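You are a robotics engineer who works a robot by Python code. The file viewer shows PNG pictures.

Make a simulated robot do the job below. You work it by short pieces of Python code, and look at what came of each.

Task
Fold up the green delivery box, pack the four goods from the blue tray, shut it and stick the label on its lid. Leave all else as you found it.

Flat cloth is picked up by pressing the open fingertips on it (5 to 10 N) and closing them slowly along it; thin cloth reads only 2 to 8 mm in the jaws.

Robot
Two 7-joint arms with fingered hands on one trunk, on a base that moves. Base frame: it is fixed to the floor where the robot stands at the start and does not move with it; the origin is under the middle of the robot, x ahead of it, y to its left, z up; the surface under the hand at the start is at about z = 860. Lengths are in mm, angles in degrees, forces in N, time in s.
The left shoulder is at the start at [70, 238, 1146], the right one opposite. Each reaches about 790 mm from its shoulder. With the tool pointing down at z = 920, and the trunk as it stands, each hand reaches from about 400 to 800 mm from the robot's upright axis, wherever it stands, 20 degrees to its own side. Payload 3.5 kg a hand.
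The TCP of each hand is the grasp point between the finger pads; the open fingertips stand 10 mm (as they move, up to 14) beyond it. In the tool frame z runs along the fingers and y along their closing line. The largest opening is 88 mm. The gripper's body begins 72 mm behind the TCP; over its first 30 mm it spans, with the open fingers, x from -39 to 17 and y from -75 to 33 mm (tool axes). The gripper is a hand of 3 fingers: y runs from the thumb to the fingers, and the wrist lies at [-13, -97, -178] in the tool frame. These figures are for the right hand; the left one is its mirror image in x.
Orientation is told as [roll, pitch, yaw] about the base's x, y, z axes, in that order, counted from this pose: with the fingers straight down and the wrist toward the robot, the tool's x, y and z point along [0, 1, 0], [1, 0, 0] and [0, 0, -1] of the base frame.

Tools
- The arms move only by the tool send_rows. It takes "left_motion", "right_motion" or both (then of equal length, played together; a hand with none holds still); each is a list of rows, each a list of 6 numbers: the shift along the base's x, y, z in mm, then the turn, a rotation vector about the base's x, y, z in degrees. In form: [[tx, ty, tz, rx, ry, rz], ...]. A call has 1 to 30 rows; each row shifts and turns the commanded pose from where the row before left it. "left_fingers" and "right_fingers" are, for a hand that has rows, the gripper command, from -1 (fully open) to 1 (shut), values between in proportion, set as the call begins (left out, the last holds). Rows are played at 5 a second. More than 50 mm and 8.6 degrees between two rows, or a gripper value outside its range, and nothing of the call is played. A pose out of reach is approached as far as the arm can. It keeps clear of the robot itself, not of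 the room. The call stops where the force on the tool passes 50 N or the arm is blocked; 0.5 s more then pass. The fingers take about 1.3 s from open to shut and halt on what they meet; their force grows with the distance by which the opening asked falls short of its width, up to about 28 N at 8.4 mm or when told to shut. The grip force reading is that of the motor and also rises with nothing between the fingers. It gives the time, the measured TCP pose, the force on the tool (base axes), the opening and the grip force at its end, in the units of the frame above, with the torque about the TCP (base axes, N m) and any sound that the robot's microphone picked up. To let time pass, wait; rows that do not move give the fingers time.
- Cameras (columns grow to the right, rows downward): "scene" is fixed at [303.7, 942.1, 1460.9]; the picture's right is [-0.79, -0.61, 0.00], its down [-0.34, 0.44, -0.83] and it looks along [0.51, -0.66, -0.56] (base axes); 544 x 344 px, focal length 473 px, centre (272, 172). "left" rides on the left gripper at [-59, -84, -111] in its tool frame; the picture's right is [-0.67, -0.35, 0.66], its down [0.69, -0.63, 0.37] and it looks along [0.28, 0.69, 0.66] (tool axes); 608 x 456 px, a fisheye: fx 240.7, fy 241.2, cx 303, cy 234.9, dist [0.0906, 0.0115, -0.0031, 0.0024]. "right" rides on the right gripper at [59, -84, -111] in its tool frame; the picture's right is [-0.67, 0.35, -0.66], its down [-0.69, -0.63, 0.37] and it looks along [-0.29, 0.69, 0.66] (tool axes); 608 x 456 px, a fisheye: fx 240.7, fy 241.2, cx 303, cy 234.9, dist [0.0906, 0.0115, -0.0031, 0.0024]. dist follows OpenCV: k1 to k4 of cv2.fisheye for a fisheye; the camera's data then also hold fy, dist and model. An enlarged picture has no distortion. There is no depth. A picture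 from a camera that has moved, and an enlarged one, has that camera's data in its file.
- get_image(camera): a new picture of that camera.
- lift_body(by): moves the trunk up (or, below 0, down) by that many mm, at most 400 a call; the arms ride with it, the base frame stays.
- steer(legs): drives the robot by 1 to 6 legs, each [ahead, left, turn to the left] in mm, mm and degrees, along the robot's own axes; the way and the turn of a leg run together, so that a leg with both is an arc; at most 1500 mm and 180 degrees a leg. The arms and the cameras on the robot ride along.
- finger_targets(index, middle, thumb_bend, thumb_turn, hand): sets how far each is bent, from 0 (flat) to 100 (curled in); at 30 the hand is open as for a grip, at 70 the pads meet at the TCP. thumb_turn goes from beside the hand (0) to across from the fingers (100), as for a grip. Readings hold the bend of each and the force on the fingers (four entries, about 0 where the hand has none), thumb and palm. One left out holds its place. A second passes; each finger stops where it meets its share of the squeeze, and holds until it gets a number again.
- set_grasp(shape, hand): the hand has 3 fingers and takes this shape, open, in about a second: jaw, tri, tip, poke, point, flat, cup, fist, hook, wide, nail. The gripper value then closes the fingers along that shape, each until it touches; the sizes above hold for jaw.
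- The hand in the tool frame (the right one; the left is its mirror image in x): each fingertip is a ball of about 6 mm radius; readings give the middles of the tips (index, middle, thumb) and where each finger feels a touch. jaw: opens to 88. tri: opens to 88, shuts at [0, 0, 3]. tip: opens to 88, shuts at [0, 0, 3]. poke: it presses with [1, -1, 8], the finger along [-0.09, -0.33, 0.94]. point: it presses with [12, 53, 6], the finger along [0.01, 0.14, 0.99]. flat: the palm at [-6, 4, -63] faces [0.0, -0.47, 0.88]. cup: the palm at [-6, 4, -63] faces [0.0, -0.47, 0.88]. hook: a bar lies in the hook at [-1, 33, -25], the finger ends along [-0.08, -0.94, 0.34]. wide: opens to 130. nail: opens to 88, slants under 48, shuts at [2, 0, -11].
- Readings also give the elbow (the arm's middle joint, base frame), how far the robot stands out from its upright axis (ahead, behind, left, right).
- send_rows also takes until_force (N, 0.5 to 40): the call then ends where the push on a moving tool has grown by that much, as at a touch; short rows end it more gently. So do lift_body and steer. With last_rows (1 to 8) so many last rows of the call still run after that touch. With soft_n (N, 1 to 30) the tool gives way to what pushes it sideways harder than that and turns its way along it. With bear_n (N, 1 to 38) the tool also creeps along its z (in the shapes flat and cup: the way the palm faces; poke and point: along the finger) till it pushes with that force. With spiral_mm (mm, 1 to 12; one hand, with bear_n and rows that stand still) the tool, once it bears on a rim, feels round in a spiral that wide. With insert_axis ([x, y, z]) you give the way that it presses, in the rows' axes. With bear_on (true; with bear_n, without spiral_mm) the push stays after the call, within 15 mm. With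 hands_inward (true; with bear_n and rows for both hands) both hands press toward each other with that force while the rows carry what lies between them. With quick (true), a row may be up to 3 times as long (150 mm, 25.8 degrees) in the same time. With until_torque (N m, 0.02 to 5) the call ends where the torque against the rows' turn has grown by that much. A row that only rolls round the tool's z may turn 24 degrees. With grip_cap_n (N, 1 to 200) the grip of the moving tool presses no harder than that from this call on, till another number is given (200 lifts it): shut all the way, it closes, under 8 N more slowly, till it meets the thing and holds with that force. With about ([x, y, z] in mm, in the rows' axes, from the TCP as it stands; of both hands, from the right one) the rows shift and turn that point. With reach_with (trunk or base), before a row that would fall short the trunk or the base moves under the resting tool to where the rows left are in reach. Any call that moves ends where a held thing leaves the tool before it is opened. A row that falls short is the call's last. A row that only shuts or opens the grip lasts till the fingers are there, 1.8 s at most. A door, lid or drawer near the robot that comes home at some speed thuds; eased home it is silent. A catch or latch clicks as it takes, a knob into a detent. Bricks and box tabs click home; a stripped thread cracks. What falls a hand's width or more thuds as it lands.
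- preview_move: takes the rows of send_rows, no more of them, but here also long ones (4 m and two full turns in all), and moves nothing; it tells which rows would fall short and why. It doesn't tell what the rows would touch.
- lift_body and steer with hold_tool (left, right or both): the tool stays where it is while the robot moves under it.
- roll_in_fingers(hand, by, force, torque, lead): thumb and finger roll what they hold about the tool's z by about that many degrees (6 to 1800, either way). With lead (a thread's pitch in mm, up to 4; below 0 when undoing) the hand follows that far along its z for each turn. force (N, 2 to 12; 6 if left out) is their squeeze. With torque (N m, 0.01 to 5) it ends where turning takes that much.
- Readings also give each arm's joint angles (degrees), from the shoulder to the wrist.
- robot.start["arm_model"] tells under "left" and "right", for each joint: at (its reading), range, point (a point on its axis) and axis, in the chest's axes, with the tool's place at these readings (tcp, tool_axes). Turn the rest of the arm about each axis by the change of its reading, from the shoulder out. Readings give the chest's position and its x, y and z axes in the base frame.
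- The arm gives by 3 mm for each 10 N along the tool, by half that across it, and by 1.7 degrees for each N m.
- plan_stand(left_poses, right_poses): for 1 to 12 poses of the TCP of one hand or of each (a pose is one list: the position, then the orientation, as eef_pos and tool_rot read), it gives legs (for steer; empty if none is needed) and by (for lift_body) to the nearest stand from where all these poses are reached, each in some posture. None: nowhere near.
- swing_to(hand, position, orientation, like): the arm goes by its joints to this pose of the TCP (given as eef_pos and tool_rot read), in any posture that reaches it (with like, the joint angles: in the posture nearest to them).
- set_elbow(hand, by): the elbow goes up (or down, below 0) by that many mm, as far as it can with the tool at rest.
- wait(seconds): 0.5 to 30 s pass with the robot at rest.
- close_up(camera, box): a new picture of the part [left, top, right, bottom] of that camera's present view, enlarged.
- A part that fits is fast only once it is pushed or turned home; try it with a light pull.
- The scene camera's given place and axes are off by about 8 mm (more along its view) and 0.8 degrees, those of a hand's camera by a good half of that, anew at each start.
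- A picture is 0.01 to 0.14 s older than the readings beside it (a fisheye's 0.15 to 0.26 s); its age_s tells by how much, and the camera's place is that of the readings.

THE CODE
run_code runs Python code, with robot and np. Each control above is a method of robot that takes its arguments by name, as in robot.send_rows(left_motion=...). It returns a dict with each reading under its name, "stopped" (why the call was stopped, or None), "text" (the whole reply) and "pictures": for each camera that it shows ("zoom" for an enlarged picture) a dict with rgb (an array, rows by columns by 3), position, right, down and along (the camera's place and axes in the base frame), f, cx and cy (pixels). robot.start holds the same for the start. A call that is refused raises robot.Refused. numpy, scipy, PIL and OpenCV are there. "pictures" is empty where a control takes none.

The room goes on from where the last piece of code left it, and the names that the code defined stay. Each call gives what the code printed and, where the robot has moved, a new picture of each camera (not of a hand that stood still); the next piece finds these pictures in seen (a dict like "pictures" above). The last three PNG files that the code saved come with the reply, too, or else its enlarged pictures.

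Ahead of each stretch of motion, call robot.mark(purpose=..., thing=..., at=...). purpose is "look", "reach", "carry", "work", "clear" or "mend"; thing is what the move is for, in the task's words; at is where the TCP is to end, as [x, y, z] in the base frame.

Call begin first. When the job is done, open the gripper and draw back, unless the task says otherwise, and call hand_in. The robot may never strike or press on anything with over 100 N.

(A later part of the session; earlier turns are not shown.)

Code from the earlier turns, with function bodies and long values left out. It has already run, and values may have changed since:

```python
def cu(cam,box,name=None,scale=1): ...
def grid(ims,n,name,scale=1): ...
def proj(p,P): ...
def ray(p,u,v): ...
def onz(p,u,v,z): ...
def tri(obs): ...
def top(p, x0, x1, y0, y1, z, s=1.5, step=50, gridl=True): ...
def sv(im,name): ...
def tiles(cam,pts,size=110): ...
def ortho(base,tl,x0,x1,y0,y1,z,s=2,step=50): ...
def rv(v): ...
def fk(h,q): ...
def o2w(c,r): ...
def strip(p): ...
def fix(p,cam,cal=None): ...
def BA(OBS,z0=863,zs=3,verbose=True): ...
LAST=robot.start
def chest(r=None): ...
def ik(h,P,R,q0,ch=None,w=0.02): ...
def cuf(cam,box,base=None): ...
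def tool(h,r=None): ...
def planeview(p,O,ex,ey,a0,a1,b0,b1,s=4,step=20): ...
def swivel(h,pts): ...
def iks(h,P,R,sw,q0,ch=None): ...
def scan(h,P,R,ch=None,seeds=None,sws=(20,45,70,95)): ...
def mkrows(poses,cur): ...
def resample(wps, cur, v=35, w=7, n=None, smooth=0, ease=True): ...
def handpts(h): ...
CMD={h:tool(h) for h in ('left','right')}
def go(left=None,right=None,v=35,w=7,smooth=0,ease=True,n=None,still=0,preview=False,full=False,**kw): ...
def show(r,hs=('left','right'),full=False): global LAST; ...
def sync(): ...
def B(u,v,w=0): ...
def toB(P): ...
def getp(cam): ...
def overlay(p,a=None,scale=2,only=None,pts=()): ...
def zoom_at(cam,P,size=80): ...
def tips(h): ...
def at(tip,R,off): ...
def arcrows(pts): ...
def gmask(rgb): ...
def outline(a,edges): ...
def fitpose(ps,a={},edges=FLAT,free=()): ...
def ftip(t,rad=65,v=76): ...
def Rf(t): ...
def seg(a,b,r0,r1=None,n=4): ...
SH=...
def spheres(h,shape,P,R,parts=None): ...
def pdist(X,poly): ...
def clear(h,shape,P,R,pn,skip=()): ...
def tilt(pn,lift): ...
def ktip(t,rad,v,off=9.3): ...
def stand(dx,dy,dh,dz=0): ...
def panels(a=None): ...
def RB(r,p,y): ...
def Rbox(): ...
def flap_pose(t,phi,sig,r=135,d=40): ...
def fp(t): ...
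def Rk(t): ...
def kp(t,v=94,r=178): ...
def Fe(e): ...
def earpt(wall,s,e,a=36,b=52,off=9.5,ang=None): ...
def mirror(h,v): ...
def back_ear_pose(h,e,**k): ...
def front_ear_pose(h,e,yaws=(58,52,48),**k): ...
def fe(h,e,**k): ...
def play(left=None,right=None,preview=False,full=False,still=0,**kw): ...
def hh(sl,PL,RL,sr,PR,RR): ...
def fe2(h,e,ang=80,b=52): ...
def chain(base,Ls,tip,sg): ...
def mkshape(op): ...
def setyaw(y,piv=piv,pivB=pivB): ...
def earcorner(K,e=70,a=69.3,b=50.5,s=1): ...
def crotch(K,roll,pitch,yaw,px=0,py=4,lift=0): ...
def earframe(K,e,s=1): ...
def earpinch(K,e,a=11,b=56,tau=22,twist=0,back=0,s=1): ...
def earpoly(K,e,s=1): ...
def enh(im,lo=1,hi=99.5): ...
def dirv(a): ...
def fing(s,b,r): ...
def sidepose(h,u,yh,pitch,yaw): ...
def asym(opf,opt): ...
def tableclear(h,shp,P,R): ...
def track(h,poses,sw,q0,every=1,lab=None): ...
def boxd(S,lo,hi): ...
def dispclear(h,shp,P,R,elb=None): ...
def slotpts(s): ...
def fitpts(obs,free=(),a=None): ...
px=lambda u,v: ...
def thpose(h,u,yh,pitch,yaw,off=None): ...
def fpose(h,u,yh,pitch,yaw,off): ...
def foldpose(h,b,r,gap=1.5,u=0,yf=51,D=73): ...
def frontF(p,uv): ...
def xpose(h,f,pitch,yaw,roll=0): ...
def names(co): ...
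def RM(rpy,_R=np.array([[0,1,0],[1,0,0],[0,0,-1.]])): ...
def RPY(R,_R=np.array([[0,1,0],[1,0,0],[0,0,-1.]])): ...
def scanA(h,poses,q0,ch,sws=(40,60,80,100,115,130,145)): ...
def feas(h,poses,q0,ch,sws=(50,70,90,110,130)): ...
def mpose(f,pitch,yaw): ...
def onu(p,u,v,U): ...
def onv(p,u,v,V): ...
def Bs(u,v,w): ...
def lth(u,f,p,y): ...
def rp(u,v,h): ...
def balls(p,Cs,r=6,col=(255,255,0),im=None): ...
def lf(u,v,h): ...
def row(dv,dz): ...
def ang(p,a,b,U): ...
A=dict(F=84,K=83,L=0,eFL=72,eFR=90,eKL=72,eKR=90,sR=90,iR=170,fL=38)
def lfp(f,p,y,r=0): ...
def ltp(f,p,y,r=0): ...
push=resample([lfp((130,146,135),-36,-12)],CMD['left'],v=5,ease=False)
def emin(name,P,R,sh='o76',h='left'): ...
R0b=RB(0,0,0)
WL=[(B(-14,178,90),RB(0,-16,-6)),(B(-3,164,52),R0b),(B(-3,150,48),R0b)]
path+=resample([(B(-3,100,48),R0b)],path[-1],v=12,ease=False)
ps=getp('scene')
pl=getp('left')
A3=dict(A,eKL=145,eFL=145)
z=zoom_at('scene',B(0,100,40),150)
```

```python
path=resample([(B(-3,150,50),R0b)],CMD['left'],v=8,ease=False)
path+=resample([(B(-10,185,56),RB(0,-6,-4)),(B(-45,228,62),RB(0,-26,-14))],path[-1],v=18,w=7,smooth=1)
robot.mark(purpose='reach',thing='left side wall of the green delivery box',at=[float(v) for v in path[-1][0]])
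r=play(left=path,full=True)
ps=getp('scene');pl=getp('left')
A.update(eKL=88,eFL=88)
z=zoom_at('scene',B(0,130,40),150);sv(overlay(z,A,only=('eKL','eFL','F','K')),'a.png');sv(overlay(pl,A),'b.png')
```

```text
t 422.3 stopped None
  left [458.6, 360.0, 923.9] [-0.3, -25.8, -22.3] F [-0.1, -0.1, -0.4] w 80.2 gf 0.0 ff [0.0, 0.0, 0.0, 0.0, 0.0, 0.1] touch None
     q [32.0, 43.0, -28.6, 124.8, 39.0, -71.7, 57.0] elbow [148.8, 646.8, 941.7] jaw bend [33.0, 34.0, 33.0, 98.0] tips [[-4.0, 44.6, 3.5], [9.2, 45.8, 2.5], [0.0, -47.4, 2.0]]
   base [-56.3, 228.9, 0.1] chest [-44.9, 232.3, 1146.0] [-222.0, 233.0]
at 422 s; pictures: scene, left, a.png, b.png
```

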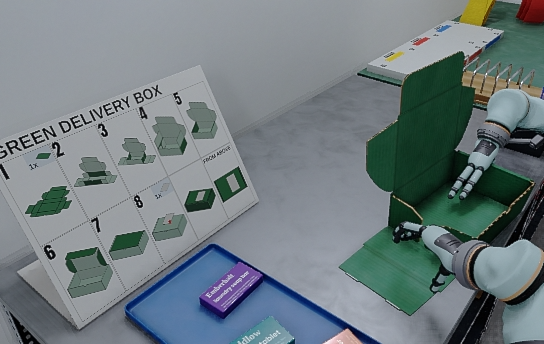

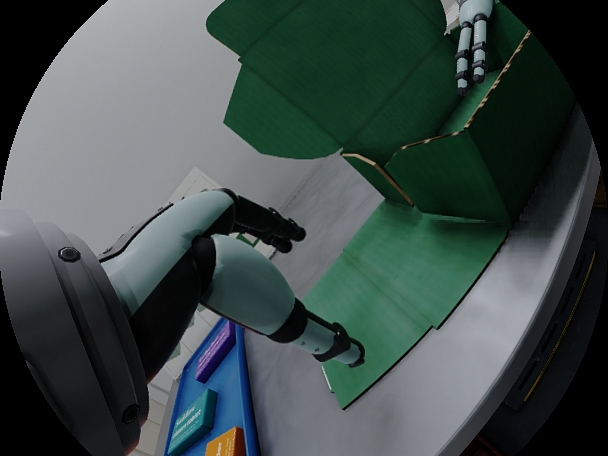

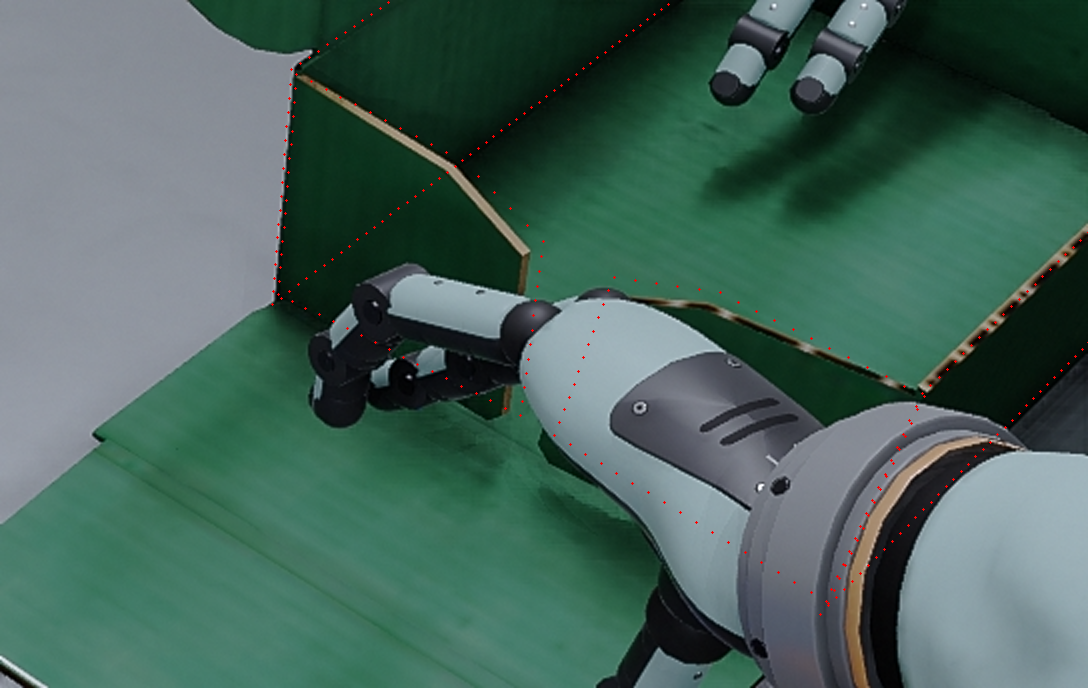

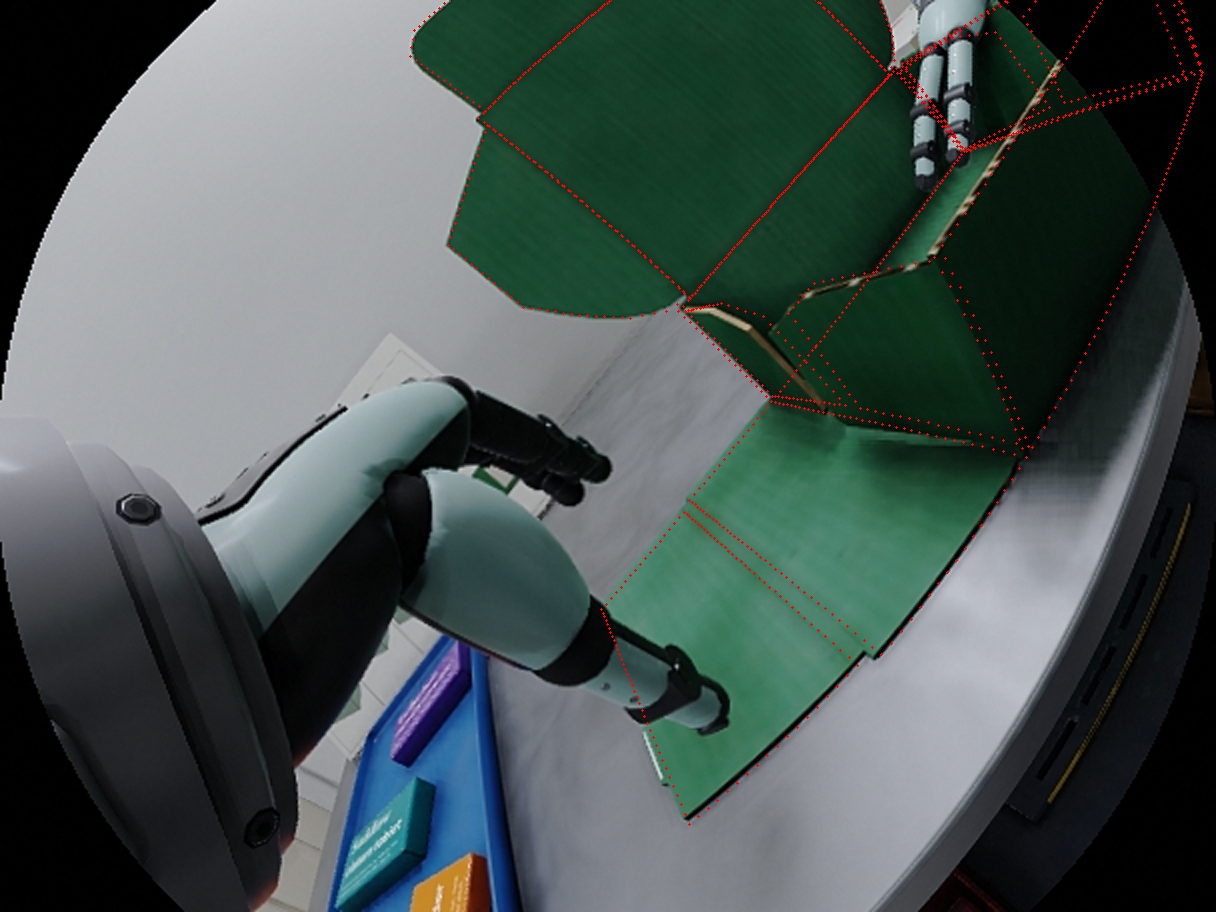

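```python
A.update(eKL=83,eFL=83)
def trayclear(h,shp,P,R):
    S=np.vstack(list(spheres(h,shp,P,R).values()));d=np.stack([np.maximum(392-S[:,0],0),np.maximum(478-S[:,1],0),np.maximum(S[:,2]-905,0)],1)
    return round(float((np.linalg.norm(d,axis=1)-S[:,3]).min()))
def tpose(u,s,b,r,p,y): f=fing(s,b,r);return ltp((u,f[0],f[1]),p,y)
HK=[ltp((-100,264,11),-52,-20),ltp((-56,254,11),-52,-20)]
RAISE=[(-56,s,0,49,-52,-20) for s in (10,20,30)]+[(-52,40,0,49,-52,-24),(-47,50,0,49,-52,-30),(-42,60,0,49,-52,-36),(-37,70,0,49,-51,-42),(-32,80,0,49,-50,-48),(-27,90,0,49,-48,-55)]
FOLD=[(-22,90,15,49,-44,-62),(-17,90,30,49,-40,-69),(-12,90,45,49,-35,-76),(-8,90,60,49,-30,-83),(-5,90,75,49,-24,-88),(-3,90,92,49,-18,-90)]
ql=np.array(LAST['left_joint angles'])
for P,R in HK: print(tableclear('left','o42',P,R),trayclear('left','o42',P,R))
for x in RAISE+FOLD:
    P,R=tpose(*x);print(x[1:3],toB(P).round(),clear('left','o42',P,R,panels(dict(A,sL=x[1],iL=x[2],eKL=90,eFL=90))),tableclear('left','o42',P,R),trayclear('left','o42',P,R),hh('o42',P,R,'o130',*tool('right')))
print(feas('left',HK+[tpose(*x) for x in (RAISE+FOLD)[::2]],ql,chest(),sws=(20,35,50,70,90)))
```

```text
8 38
8 12
(10, 0) [-42. 249.  37.] {'idx': ('iL', 28), 'mid': ('iL', 25), 'th': ('iL', -5), 'palm': ('iL', 43), 'body': ('table', 24)} 11 14 263
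(20, 0) [-42. 245.  59.] {'idx': ('iL', 29), 'mid': ('iL', 24), 'th': ('iL', -4), 'palm': ('iL', 41), 'body': ('table', 47)} 33 32 262
(30, 0) [-42. 236.  81.] {'idx': ('iL', 28), 'mid': ('iL', 22), 'th': ('iL', -3), 'palm': ('iL', 39), 'body': ('iL', 48)} 55 53 259
(40, 0) [-39. 223. 100.] {'idx': ('iL', 28), 'mid': ('iL', 20), 'th': ('iL', -2), 'palm': ('iL', 35), 'body': ('iL', 45)} 75 70 252
(50, 0) [-34. 206. 118.] {'idx': ('iL', 27), 'mid': ('iL', 18), 'th': ('iL', 1), 'palm': ('iL', 32), 'body': ('iL', 43)} 92 84 242
(60, 0) [-30. 187. 132.] {'idx': ('iL', 26), 'mid': ('iL', 17), 'th': ('iL', 1), 'palm': ('iL', 31), 'body': ('iL', 44)} 106 95 229
(70, 0) [-26. 165. 143.] {'idx': ('iL', 24), 'mid': ('iL', 15), 'th': ('iL', 1), 'palm': ('iL', 33), 'body': ('iL', 48)} 117 108 215
(80, 0) [-22. 142. 150.] {'idx': ('iL', 22), 'mid': ('iL', 15), 'th': ('iL', 0), 'palm': ('iL', 39), 'body': ('iL', 55)} 124 116 199
(90, 0) [-18. 117. 152.] {'idx': ('iL', 22), 'mid': ('iL', 15), 'th': ('iL', 0), 'palm': ('iL', 45), 'body': ('iL', 63)} 128 127 180
(90, 15) [-14. 101. 151.] {'idx': ('iL', 20), 'mid': ('iL', 15), 'th': ('iL', 0), 'palm': ('iL', 52), 'body': ('iL', 73)} 128 143 164
(90, 30) [-10.  85. 147.] {'idx': ('iL', 20), 'mid': ('iL', 16), 'th': ('iL', -1), 'palm': ('iL', 59), 'body': ('iL', 81)} 125 157 148
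(90, 45) [ -7.  71. 139.] {'idx': ('iL', 20), 'mid': ('iL', 18), 'th': ('iL', -1), 'palm': ('iL', 64), 'body': ('iL', 84)} 118 173 129
(90, 60) [ -5.  59. 128.] {'idx': ('iL', 22), 'mid': ('iL', 21), 'th': ('iL', -1), 'palm': ('iL', 70), 'body': ('fL', 73)} 109 186 110
(90, 75) [ -4.  50. 114.] {'idx': ('iL', 25), 'mid': ('iL', 24), 'th': ('iL', -1), 'palm': ('iL', 73), 'body': ('L', 58)} 97 195 91
(90, 92) [-3. 44. 96.] {'idx': ('iL', 29), 'mid': ('iL', 29), 'th': ('iL', -1), 'palm': ('L', 72), 'body': ('fL', 51)} 82 203 73
[22, 29, 29, 22, 23, 28, 37, 50, 42, 42]
at 422 s; pictures: none, as the robot has not moved
```

```python
vv=Rbox()[:,1]
WL=[ltp((-100,256,36),-42,-18),HK[0]]
path=resample(WL,CMD['left'],v=14,w=6,smooth=1)
print([(tableclear('left','o60',P,R),clear('left','o60',P,R,panels(A),skip=('F',))['th']) for P,R in path])
PR,RR=tool('right');CMD['right']=(PR,RR)
robot.mark(purpose='reach',thing='left side wall of the green delivery box',at=[float(v) for v in HK[0][0]])
r=play(left=path,right=resample([(PR+[0,0,10],RR)],(PR,RR),n=len(path)),left_fingers=1-2*42/88)
CMD['right']=tool('right')
r=show(robot.send_rows(right_motion=[row(-1.3,0.1)]*6+[[0]*6]*2),('left','right'));CMD['right']=tool('right')
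print([toB(t).round(1) for t in tips('left')])
ps=getp('scene');pl=getp('left')
sv(overlay(ps,A),'a.png');sv(overlay(pl,A),'b.png')
```

```text
[(38, ('iL', 34)), (34, ('iL', 32)), (29, ('table', 29)), (21, ('table', 21)), (10, ('table', 10)), (1, ('table', 1))]
t 423.9 stopped None
  left [426.0, 393.7, 895.4] [0.6, -51.6, -29.0] F [-1.4, -0.7, -0.3] w 40.9 gf 0.1 ff [0.1, 0.0, 0.1, 0.1, 0.0, 0.0] touch None
  right [469.2, 25.5, 866.1] [0.5, -10.7, 82.8] F [2.2, 2.8, 15.0] w 135.9 gf 7.6 ff [0.0, 0.0, 0.0, 0.0, 1.7, 14.3] touch [None, None, [0.0, -72.2, -7.5]]
t 425.6 stopped None
  left [425.6, 394.0, 895.2] [0.4, -51.4, -28.9] F [0.1, -0.2, 0.2] w 41.7 gf 0.1 ff [0.1, 0.2, 0.0, 0.0, 0.0, 0.0] touch None
  right [468.2, 17.0, 865.3] [0.6, -10.9, 82.6] F [2.5, 2.1, 14.0] w 135.9 gf 7.5 ff [0.0, 0.1, 0.0, 0.1, 2.0, 12.4] touch [None, None, [0.1, -72.0, -8.7]]
[array([-62.4, 244.5,  50.9]), array([-58. , 258.7,  52.2]), array([-93. , 262.2,   9.7])]
at 426 s; pictures: scene, right, left, a.png, b.png
```

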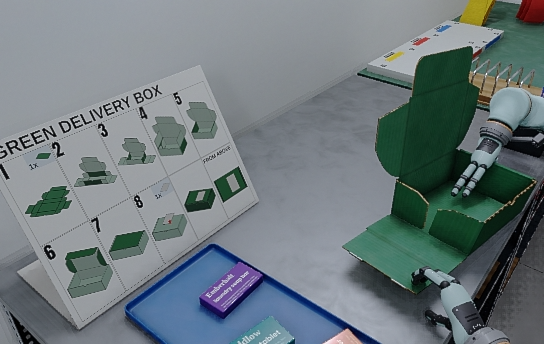

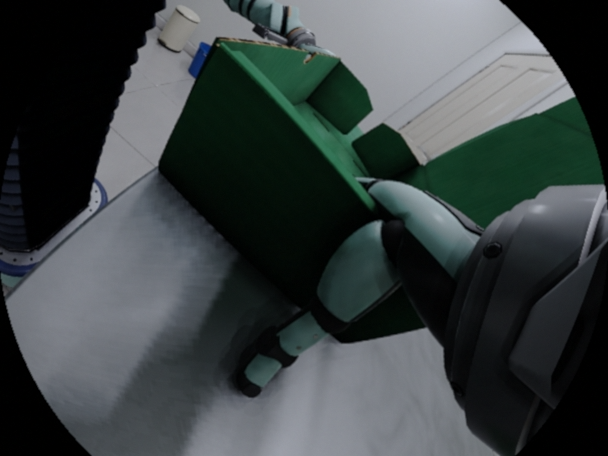

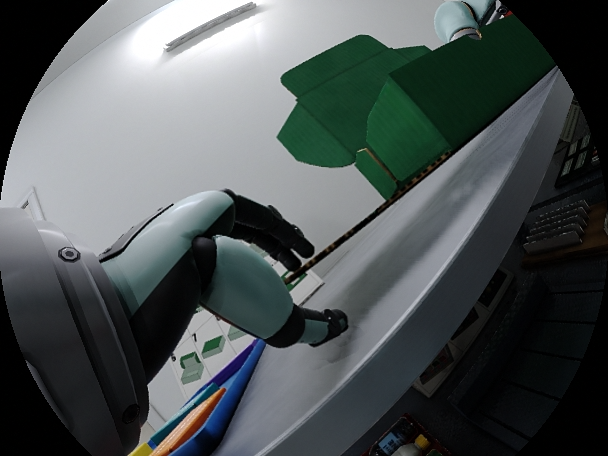

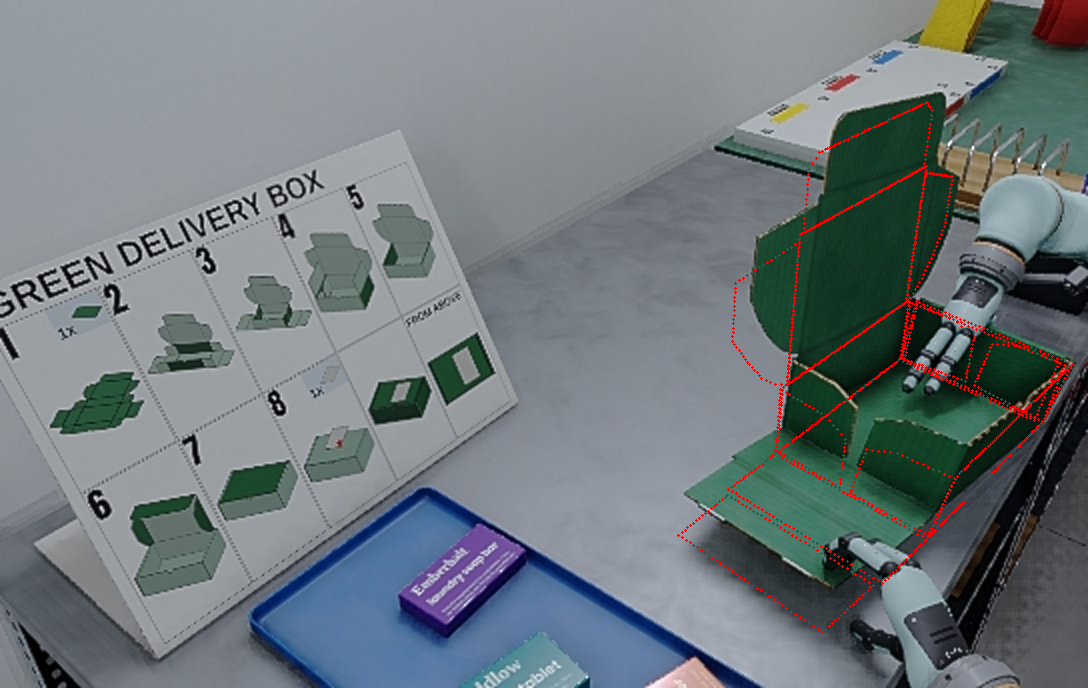

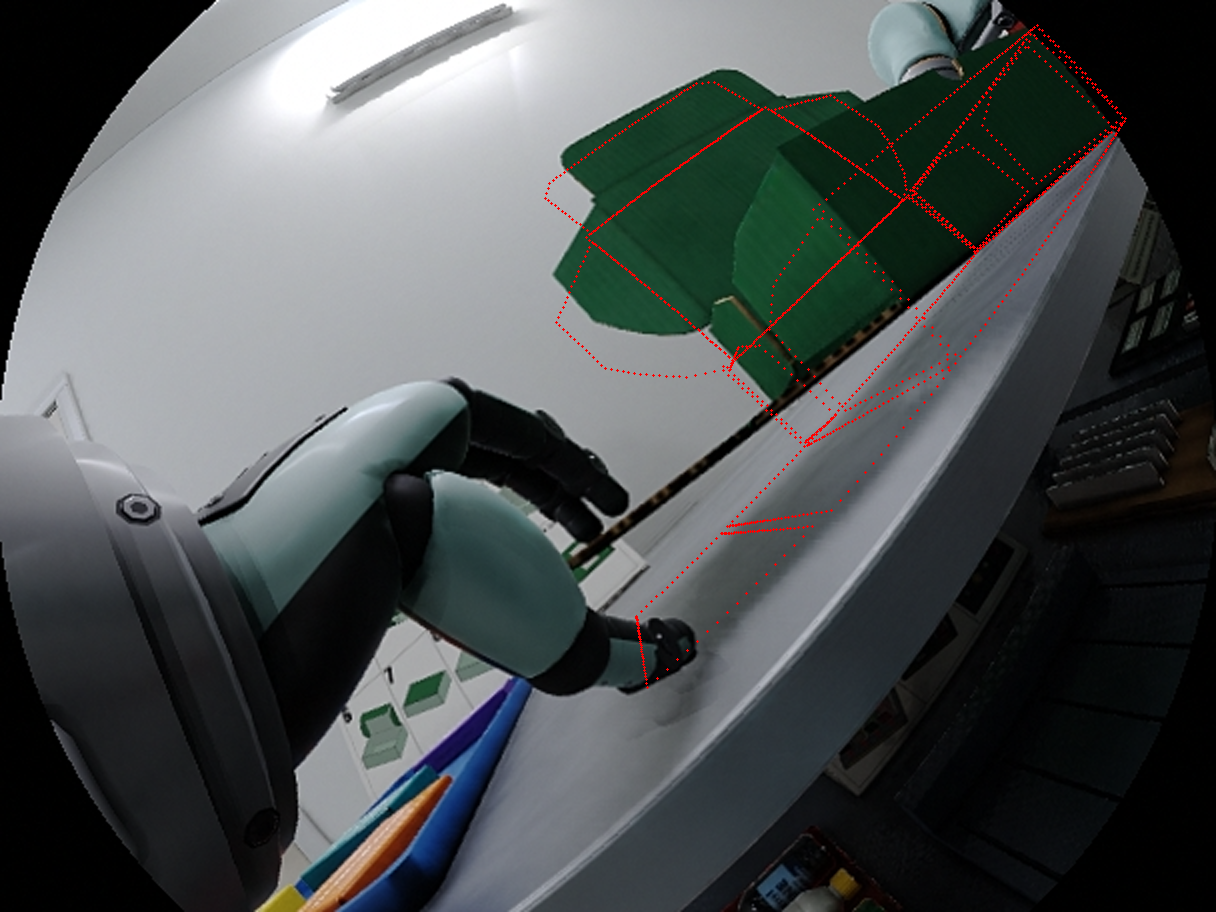

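```python
CMD['left']=tool('left')
T=ltp((-56,254,13),-52,-20)
path=resample([T],CMD['left'],n=4)
rows=mkrows(path,CMD['left'])+[[0.]*6]*4
rr=[[0.]*6]*2+[row(1.4,-0.3)]*3+[row(1.4,-1.5)]*3
robot.mark(purpose='work',thing='left side wall of the green delivery box',at=[float(v) for v in tpose(*RAISE[-1])[0]])
r=show(robot.send_rows(left_motion=rows,right_motion=rr),('left','right'));CMD['left']=T;CMD['right']=tool('right')
print([toB(t).round(1) for t in tips('left')])
ps=getp('scene');pl=getp('left')
sv(overlay(ps,dict(A,sL=10)),'a.png');sv(overlay(pl,dict(A,sL=10)),'b.png')
```

```text
t 428.0 stopped None
  left [456.4, 382.8, 900.4] [0.0, -52.0, -28.1] F [-1.4, 0.2, 0.5] w 42.3 gf 0.0 ff [0.0, 0.0, 0.0, 0.0, 0.5, 0.1] touch [None, None, [-0.1, -26.8, -16.1]]
  right [469.0, 24.3, 864.5] [0.2, -10.6, 82.5] F [-0.4, -0.1, 23.7] w 136.1 gf 12.1 ff [0.0, 0.0, 0.1, 0.0, 2.9, 20.4] touch [None, None, [-0.4, -72.4, -9.0]]
[array([-30.4, 238.2,  56.3]), array([-26.1, 252.4,  57.6]), array([-62.1, 255.1,  14. ])]
at 428 s; pictures: scene, right, left, a.png, b.png
```

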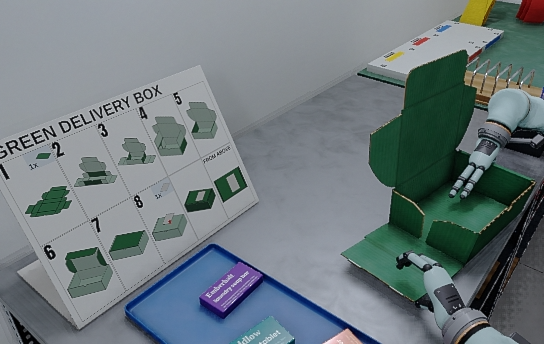

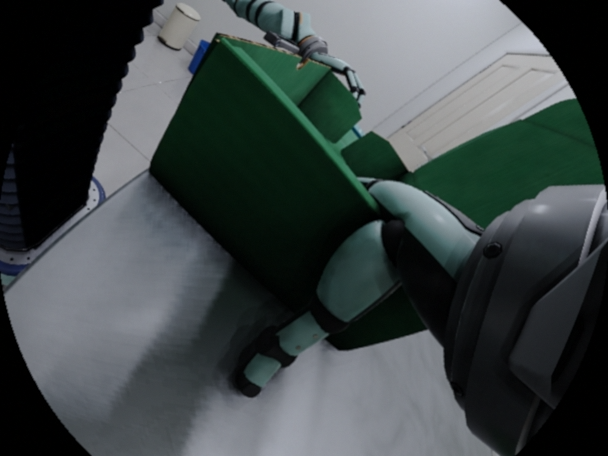

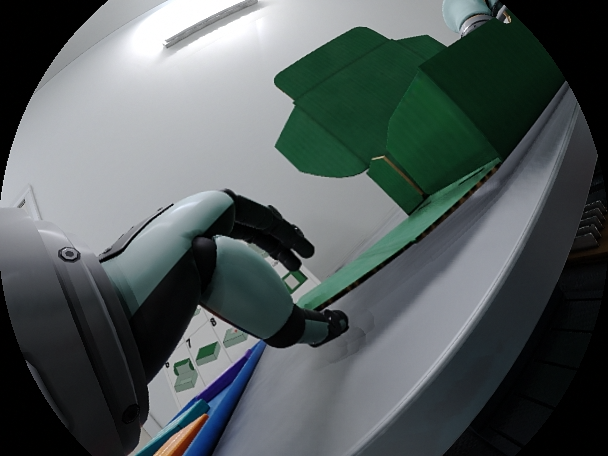

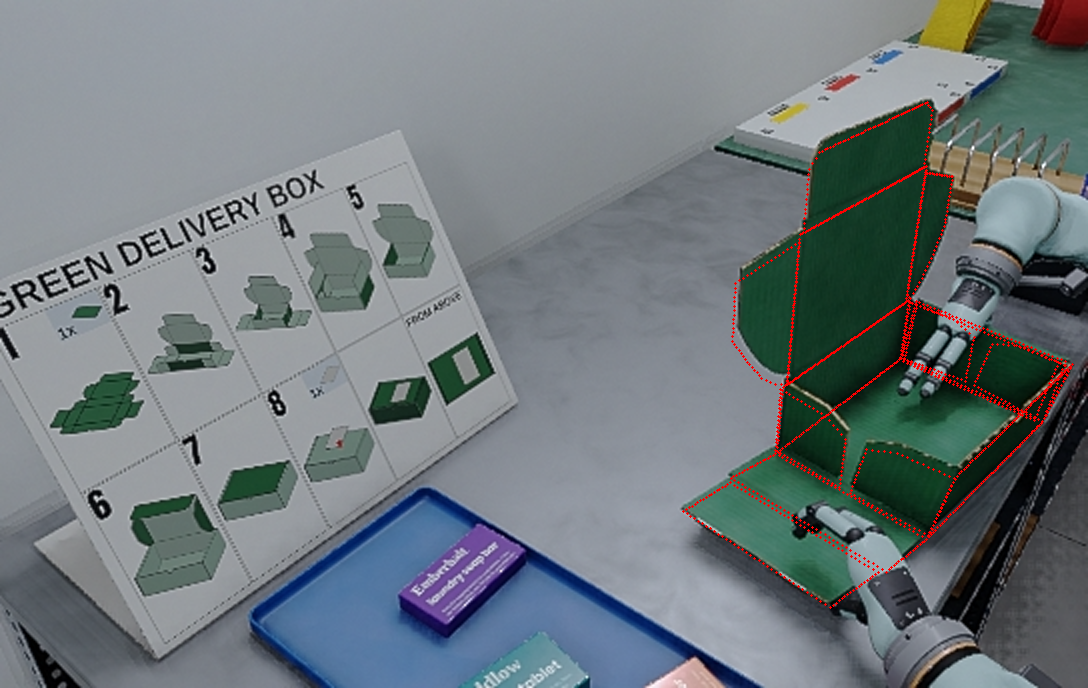

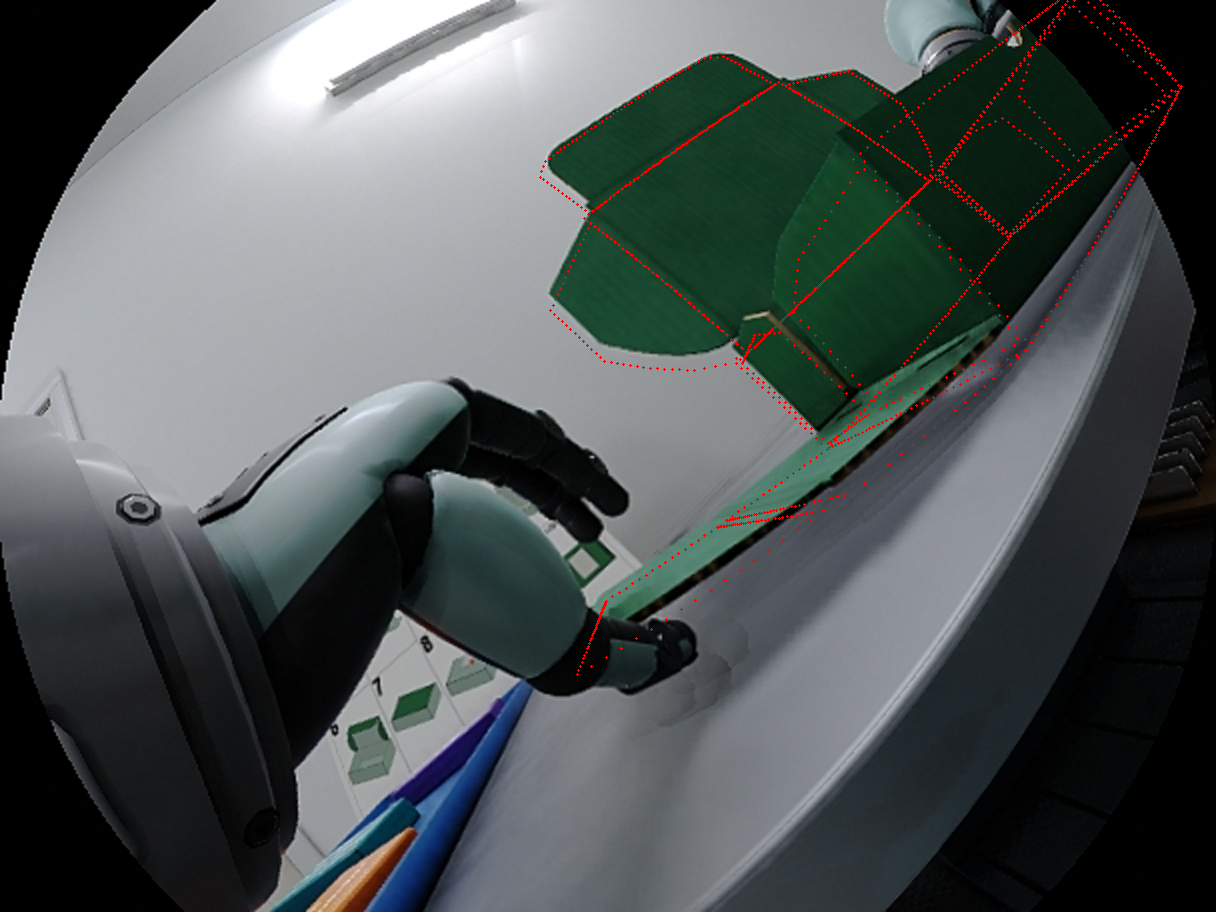

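```python
PR,RR=tool('right');CMD['right']=(PR-[0,0,11],RR)
T=(B(22,-112,12),RB(0,2,90))
path=[(PR+[0,0,-3],RR),(PR+[0,0,4],RR)]+resample([T],(PR+[0,0,4],RR),n=4)
print([clear('right','o100',P,R,panels(A)) for P,R in path[-1:]])
robot.mark(purpose='work',thing='green delivery box (hold its floor down)',at=[float(v) for v in T[0]])
r=play(right=path,right_fingers=-0.5,full=True)
print([toB(t).round(1) for t in tips('right')],toB(tool('right')[0]))
```

```text
[{'idx': ('base', 3), 'mid': ('base', 3), 'th': ('sR', 2), 'palm': ('iR', -1), 'body': ('fR', 20)}]
t 429.8 stopped None
  right [474.9, 15.1, 875.7] [0.2, 1.1, 81.7] F [-0.1, 0.2, -0.2] w 70.9 gf 1.9 ff [0.1, 0.2, 0.0, 0.0, 0.2, 0.0] touch None
     q [48.9, 48.5, -27.7, 85.0, -120.8, 95.9, 98.8] elbow [210.6, -194.0, 1011.1] wide bend [39.0, 39.0, 38.0, 98.0] tips [[5.4, 39.1, 4.2], [-9.4, 39.9, 2.5], [0.2, -45.8, 2.2]]
   base [-56.3, 228.9, 0.1] chest [-41.4, 228.6, 1145.8] [-222.0, 233.0]
[array([ 19. , -72.2,   7.5]), array([ 33.8, -71.4,   9.1]), array([  24.2, -157.1,   11.1])] [  24.4 -111.2   12.4]
at 430 s; pictures: scene, right
```

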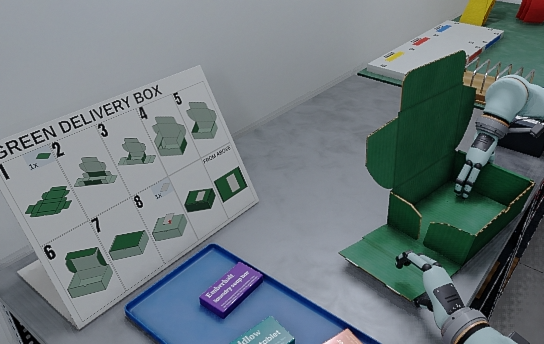

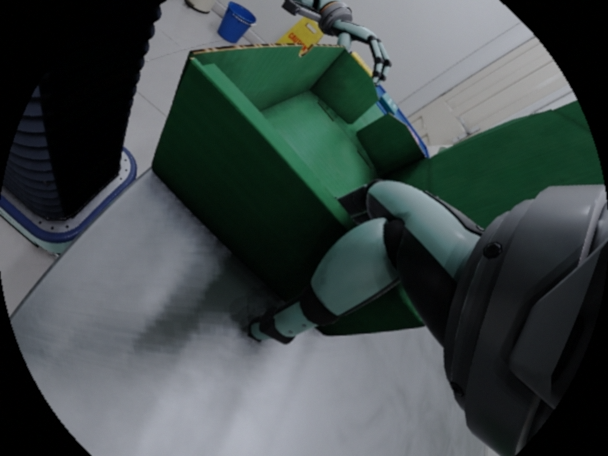

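```python
r=show(robot.send_rows(right_motion=[[0]*6]*4,bear_n=16,bear_on=True,insert_axis=[0,0,-1]),('right',));CMD['right']=tool('right')
ps=getp('scene')
x=fitpose([ps],dict(A,sL=12),[('T',[1,2,3,4,5]),('fL',[1,2,3,4,5]),('iL',[2,3])],free=('sL',))
robot.mark(purpose='work',thing='left side wall of the green delivery box',at=[float(v) for v in tpose(*RAISE[-1])[0]])
W=[tpose(*x) for x in RAISE[1:5]]
path=resample(W,CMD['left'],v=9,w=5,smooth=1)
r=play(left=path,until_force=6,full=True);show(r,('right',))
print([toB(t).round(1) for t in tips('left')])
ps=getp('scene');pl=getp('left')
sv(overlay(ps,dict(A,sL=50)),'a.png');sv(overlay(pl,dict(A,sL=50)),'b.png')
```

```text
t 431.1 stopped None
  right [473.6, 14.8, 869.1] [-0.2, -0.4, 81.6] F [0.7, -4.5, 15.7] w 98.5 gf 0.1 ff [0.0, 15.4, 0.1, 0.1, 0.0, 0.1] touch [None, [-8.2, 56.1, 6.7], None]
pose [470.33, 127.96, -8.8, 11.03] inliers 86 of 92
t 435.5 stopped None
  left [464.3, 337.3, 980.6] [0.2, -52.4, -38.5] F [-0.7, -0.2, -0.7] w 42.4 gf 0.1 ff [0.1, 0.0, 0.0, 0.1, 1.2, 0.0] touch [None, None, [-3.8, -23.8, 3.1]]
     q [27.6, 50.1, -28.7, 122.5, 18.3, -23.9, 47.2] elbow [122.0, 677.3, 956.4] jaw bend [51.0, 51.0, 55.0, 100.0] tips [[-5.5, 27.2, 3.6], [9.4, 27.7, 2.2], [0.3, -29.0, 3.5]]
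   base [-56.3, 228.9, 0.1] chest [-41.2, 229.4, 1145.6] [-222.0, 233.0]
t 435.5 stopped None
  right [474.4, 17.6, 869.0] [-0.1, -0.6, 81.4] F [1.5, -1.2, 17.5] w 97.6 gf 0.1 ff [0.0, 16.7, 0.0, 0.0, 0.0, 0.1] touch [None, [-7.9, 58.2, 7.3], None]
[array([-23.8, 191.5, 136.6]), array([-17.2, 204.9, 137.9]), array([-50.8, 213.6,  92.2])]
at 435 s; pictures: scene, right, left, a.png, b.png
```

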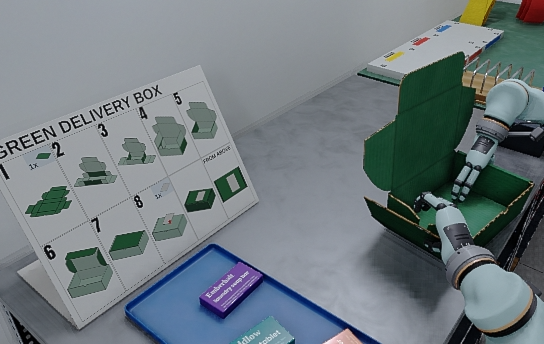

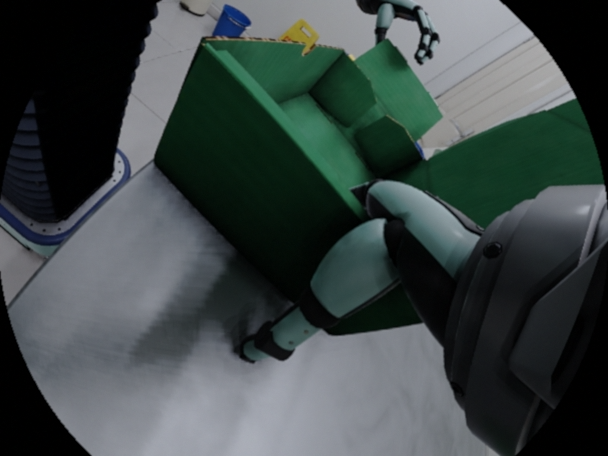

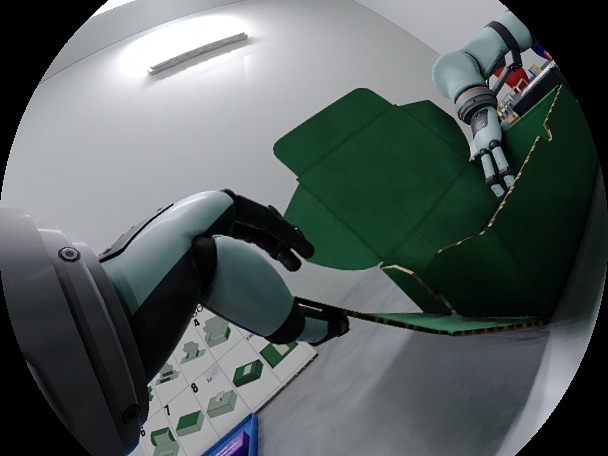

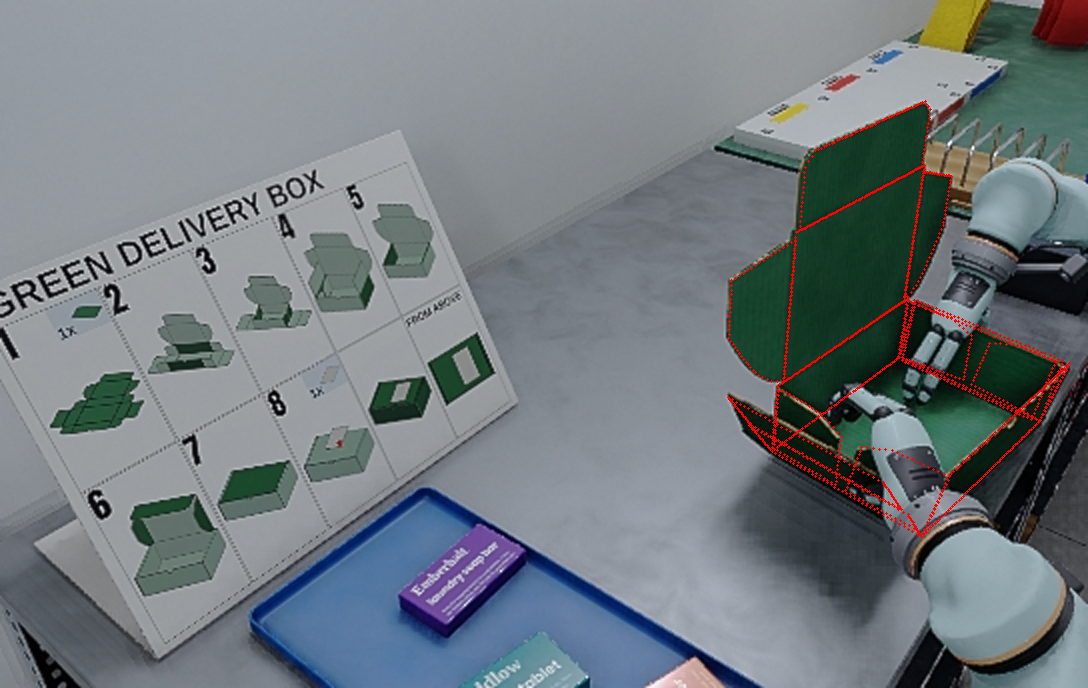

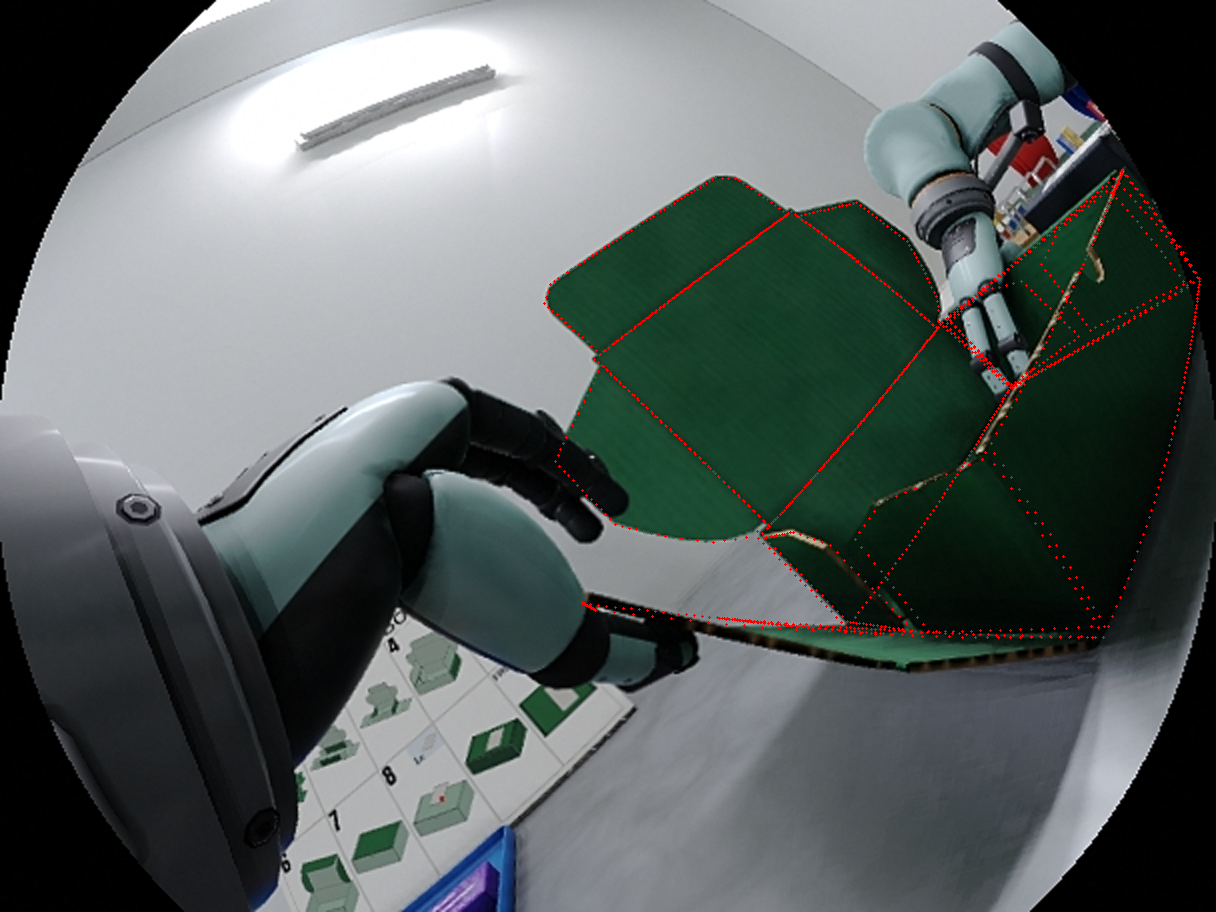

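```python
RAISE2=[(-44,60,0,47,-48,-34),(-40,70,0,47,-44,-38),(-36,80,0,47,-40,-43),(-32,90,0,47,-36,-49)]
FOLD=[(-27,90,15,47,-32,-57),(-22,90,30,47,-28,-65),(-17,90,45,47,-24,-73),(-12,90,60,48,-20,-80),(-8,90,75,49,-17,-86),(-5,90,95,50,-14,-90)]
for x in RAISE2+FOLD:
    P,R=tpose(*x);print(x[1:3],clear('left','o42',P,R,panels(dict(A,sL=x[1],iL=x[2],eKL=90,eFL=90))))
ql=np.array(LAST['left_joint angles']);sw0=swivel('left',fk('left',ql)[2]@chest()[1].T+chest()[0]);print(sw0)
o=track('left',[tpose(*x) for x in RAISE2+FOLD],sw0,ql,every=2)
```

```text
(60, 0) {'idx': ('iL', 25), 'mid': ('iL', 15), 'th': ('iL', 1), 'palm': ('iL', 30), 'body': ('iL', 42)}
(70, 0) {'idx': ('iL', 23), 'mid': ('iL', 13), 'th': ('iL', 1), 'palm': ('iL', 32), 'body': ('iL', 45)}
(80, 0) {'idx': ('iL', 22), 'mid': ('iL', 12), 'th': ('iL', 0), 'palm': ('iL', 36), 'body': ('iL', 49)}
(90, 0) {'idx': ('iL', 22), 'mid': ('iL', 13), 'th': ('iL', 0), 'palm': ('iL', 41), 'body': ('iL', 56)}
(90, 15) {'idx': ('iL', 20), 'mid': ('iL', 12), 'th': ('iL', 0), 'palm': ('iL', 47), 'body': ('iL', 67)}
(90, 30) {'idx': ('iL', 18), 'mid': ('iL', 13), 'th': ('iL', 0), 'palm': ('iL', 53), 'body': ('iL', 76)}
(90, 45) {'idx': ('iL', 18), 'mid': ('iL', 14), 'th': ('iL', -1), 'palm': ('iL', 59), 'body': ('iL', 82)}
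(90, 60) {'idx': ('iL', 20), 'mid': ('iL', 17), 'th': ('iL', -1), 'palm': ('iL', 65), 'body': ('L', 74)}
(90, 75) {'idx': ('iL', 23), 'mid': ('iL', 22), 'th': ('iL', -1), 'palm': ('iL', 71), 'body': ('L', 61)}
(90, 95) {'idx': ('iL', 29), 'mid': ('iL', 29), 'th': ('iL', -1), 'palm': ('L', 73), 'body': ('L', 53)}
59.200101411725726
0 [468.5 315.8 992.5] [ -0.  -48.  -42.8] q [ 34.  49. -30. 120.  37. -29.  35.] 0.0 elb [152. 671. 970.]
2 [ 469.9  269.5 1008. ] [  0.  -40.  -51.8] q [ 47.  47. -34. 116.  61. -40.  23.] 0.0 elb [202. 647. 994.]
4 [ 470.4  228.1 1008.7] [  0.  -32.  -65.8] q [ 57.  42. -37. 104.  89. -49.   3.] 0.0 elb [ 245.  612. 1018.]
6 [471.  198.4 996.4] [ -0.  -24.  -81.8] q [ 66.  35. -41.  89. 112. -64. -15.] 0.0 elb [ 278.  566. 1040.]
8 [471.6 176.7 974. ] [  0.  -17.  -94.8] q [ 73.  27. -44.  74. 123. -78. -26.] 0.0 elb [ 297.  518. 1055.]
9 [471.8 170.1 955.1] [  0.  -14.  -98.8] q [ 74.  24. -45.  68. 124. -82. -29.] 0.0 elb [ 300.  499. 1056.]
at 435 s; pictures: none, as the robot has not moved
```

```python
W=[tpose(*x) for x in RAISE2+FOLD]
path=resample(W,CMD['left'],v=11,w=4.5,smooth=1);print(len(path))
robot.mark(purpose='work',thing='left inner wall of the green delivery box',at=[float(v) for v in W[-1][0]])
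r=play(left=path,until_force=8,full=True);show(r,('right',))
print([toB(t).round(1) for t in tips('left')])
ps=getp('scene');pl=getp('left');pr=getp('right')
A.update(sL=90,iL=95,eKL=90,eFL=90)
sv(overlay(ps,A),'a.png');sv(overlay(pl,A),'b.png');sv(overlay(pr,A),'c.png')
```

```text
22
t 443.9 stopped None
  left [467.1, 169.4, 956.3] [0.2, -14.4, -98.6] F [-1.0, 0.2, 2.2] w 41.4 gf 0.1 ff [0.0, 0.0, 0.1, 0.0, 1.9, 0.0] touch [None, None, [-3.2, -30.9, 10.0]]
     q [119.3, 27.3, -130.1, 71.9, 13.9, 51.5, 60.4] elbow [302.9, 451.7, 1258.2] jaw bend [51.0, 51.0, 50.0, 100.0] tips [[-5.5, 27.2, 3.6], [9.4, 27.7, 2.2], [-0.5, -26.4, 1.8]]
   base [-56.3, 229.0, 0.1] chest [-40.1, 228.4, 1144.3] [-222.0, 233.0]
t 443.9 stopped None
  right [474.2, 17.7, 868.8] [-0.1, -0.5, 81.5] F [0.8, 0.9, 15.1] w 97.8 gf 0.1 ff [0.0, 15.1, 0.1, 0.0, 0.1, 0.0] touch [None, [-8.3, 57.8, 6.3], None]
[array([-14.9,  13.2,  96.3]), array([-0. , 13.1, 97.8]), array([-10.1,  65.6,  84.7])]
at 444 s; pictures: scene, left, a.png, b.png, c.png
```

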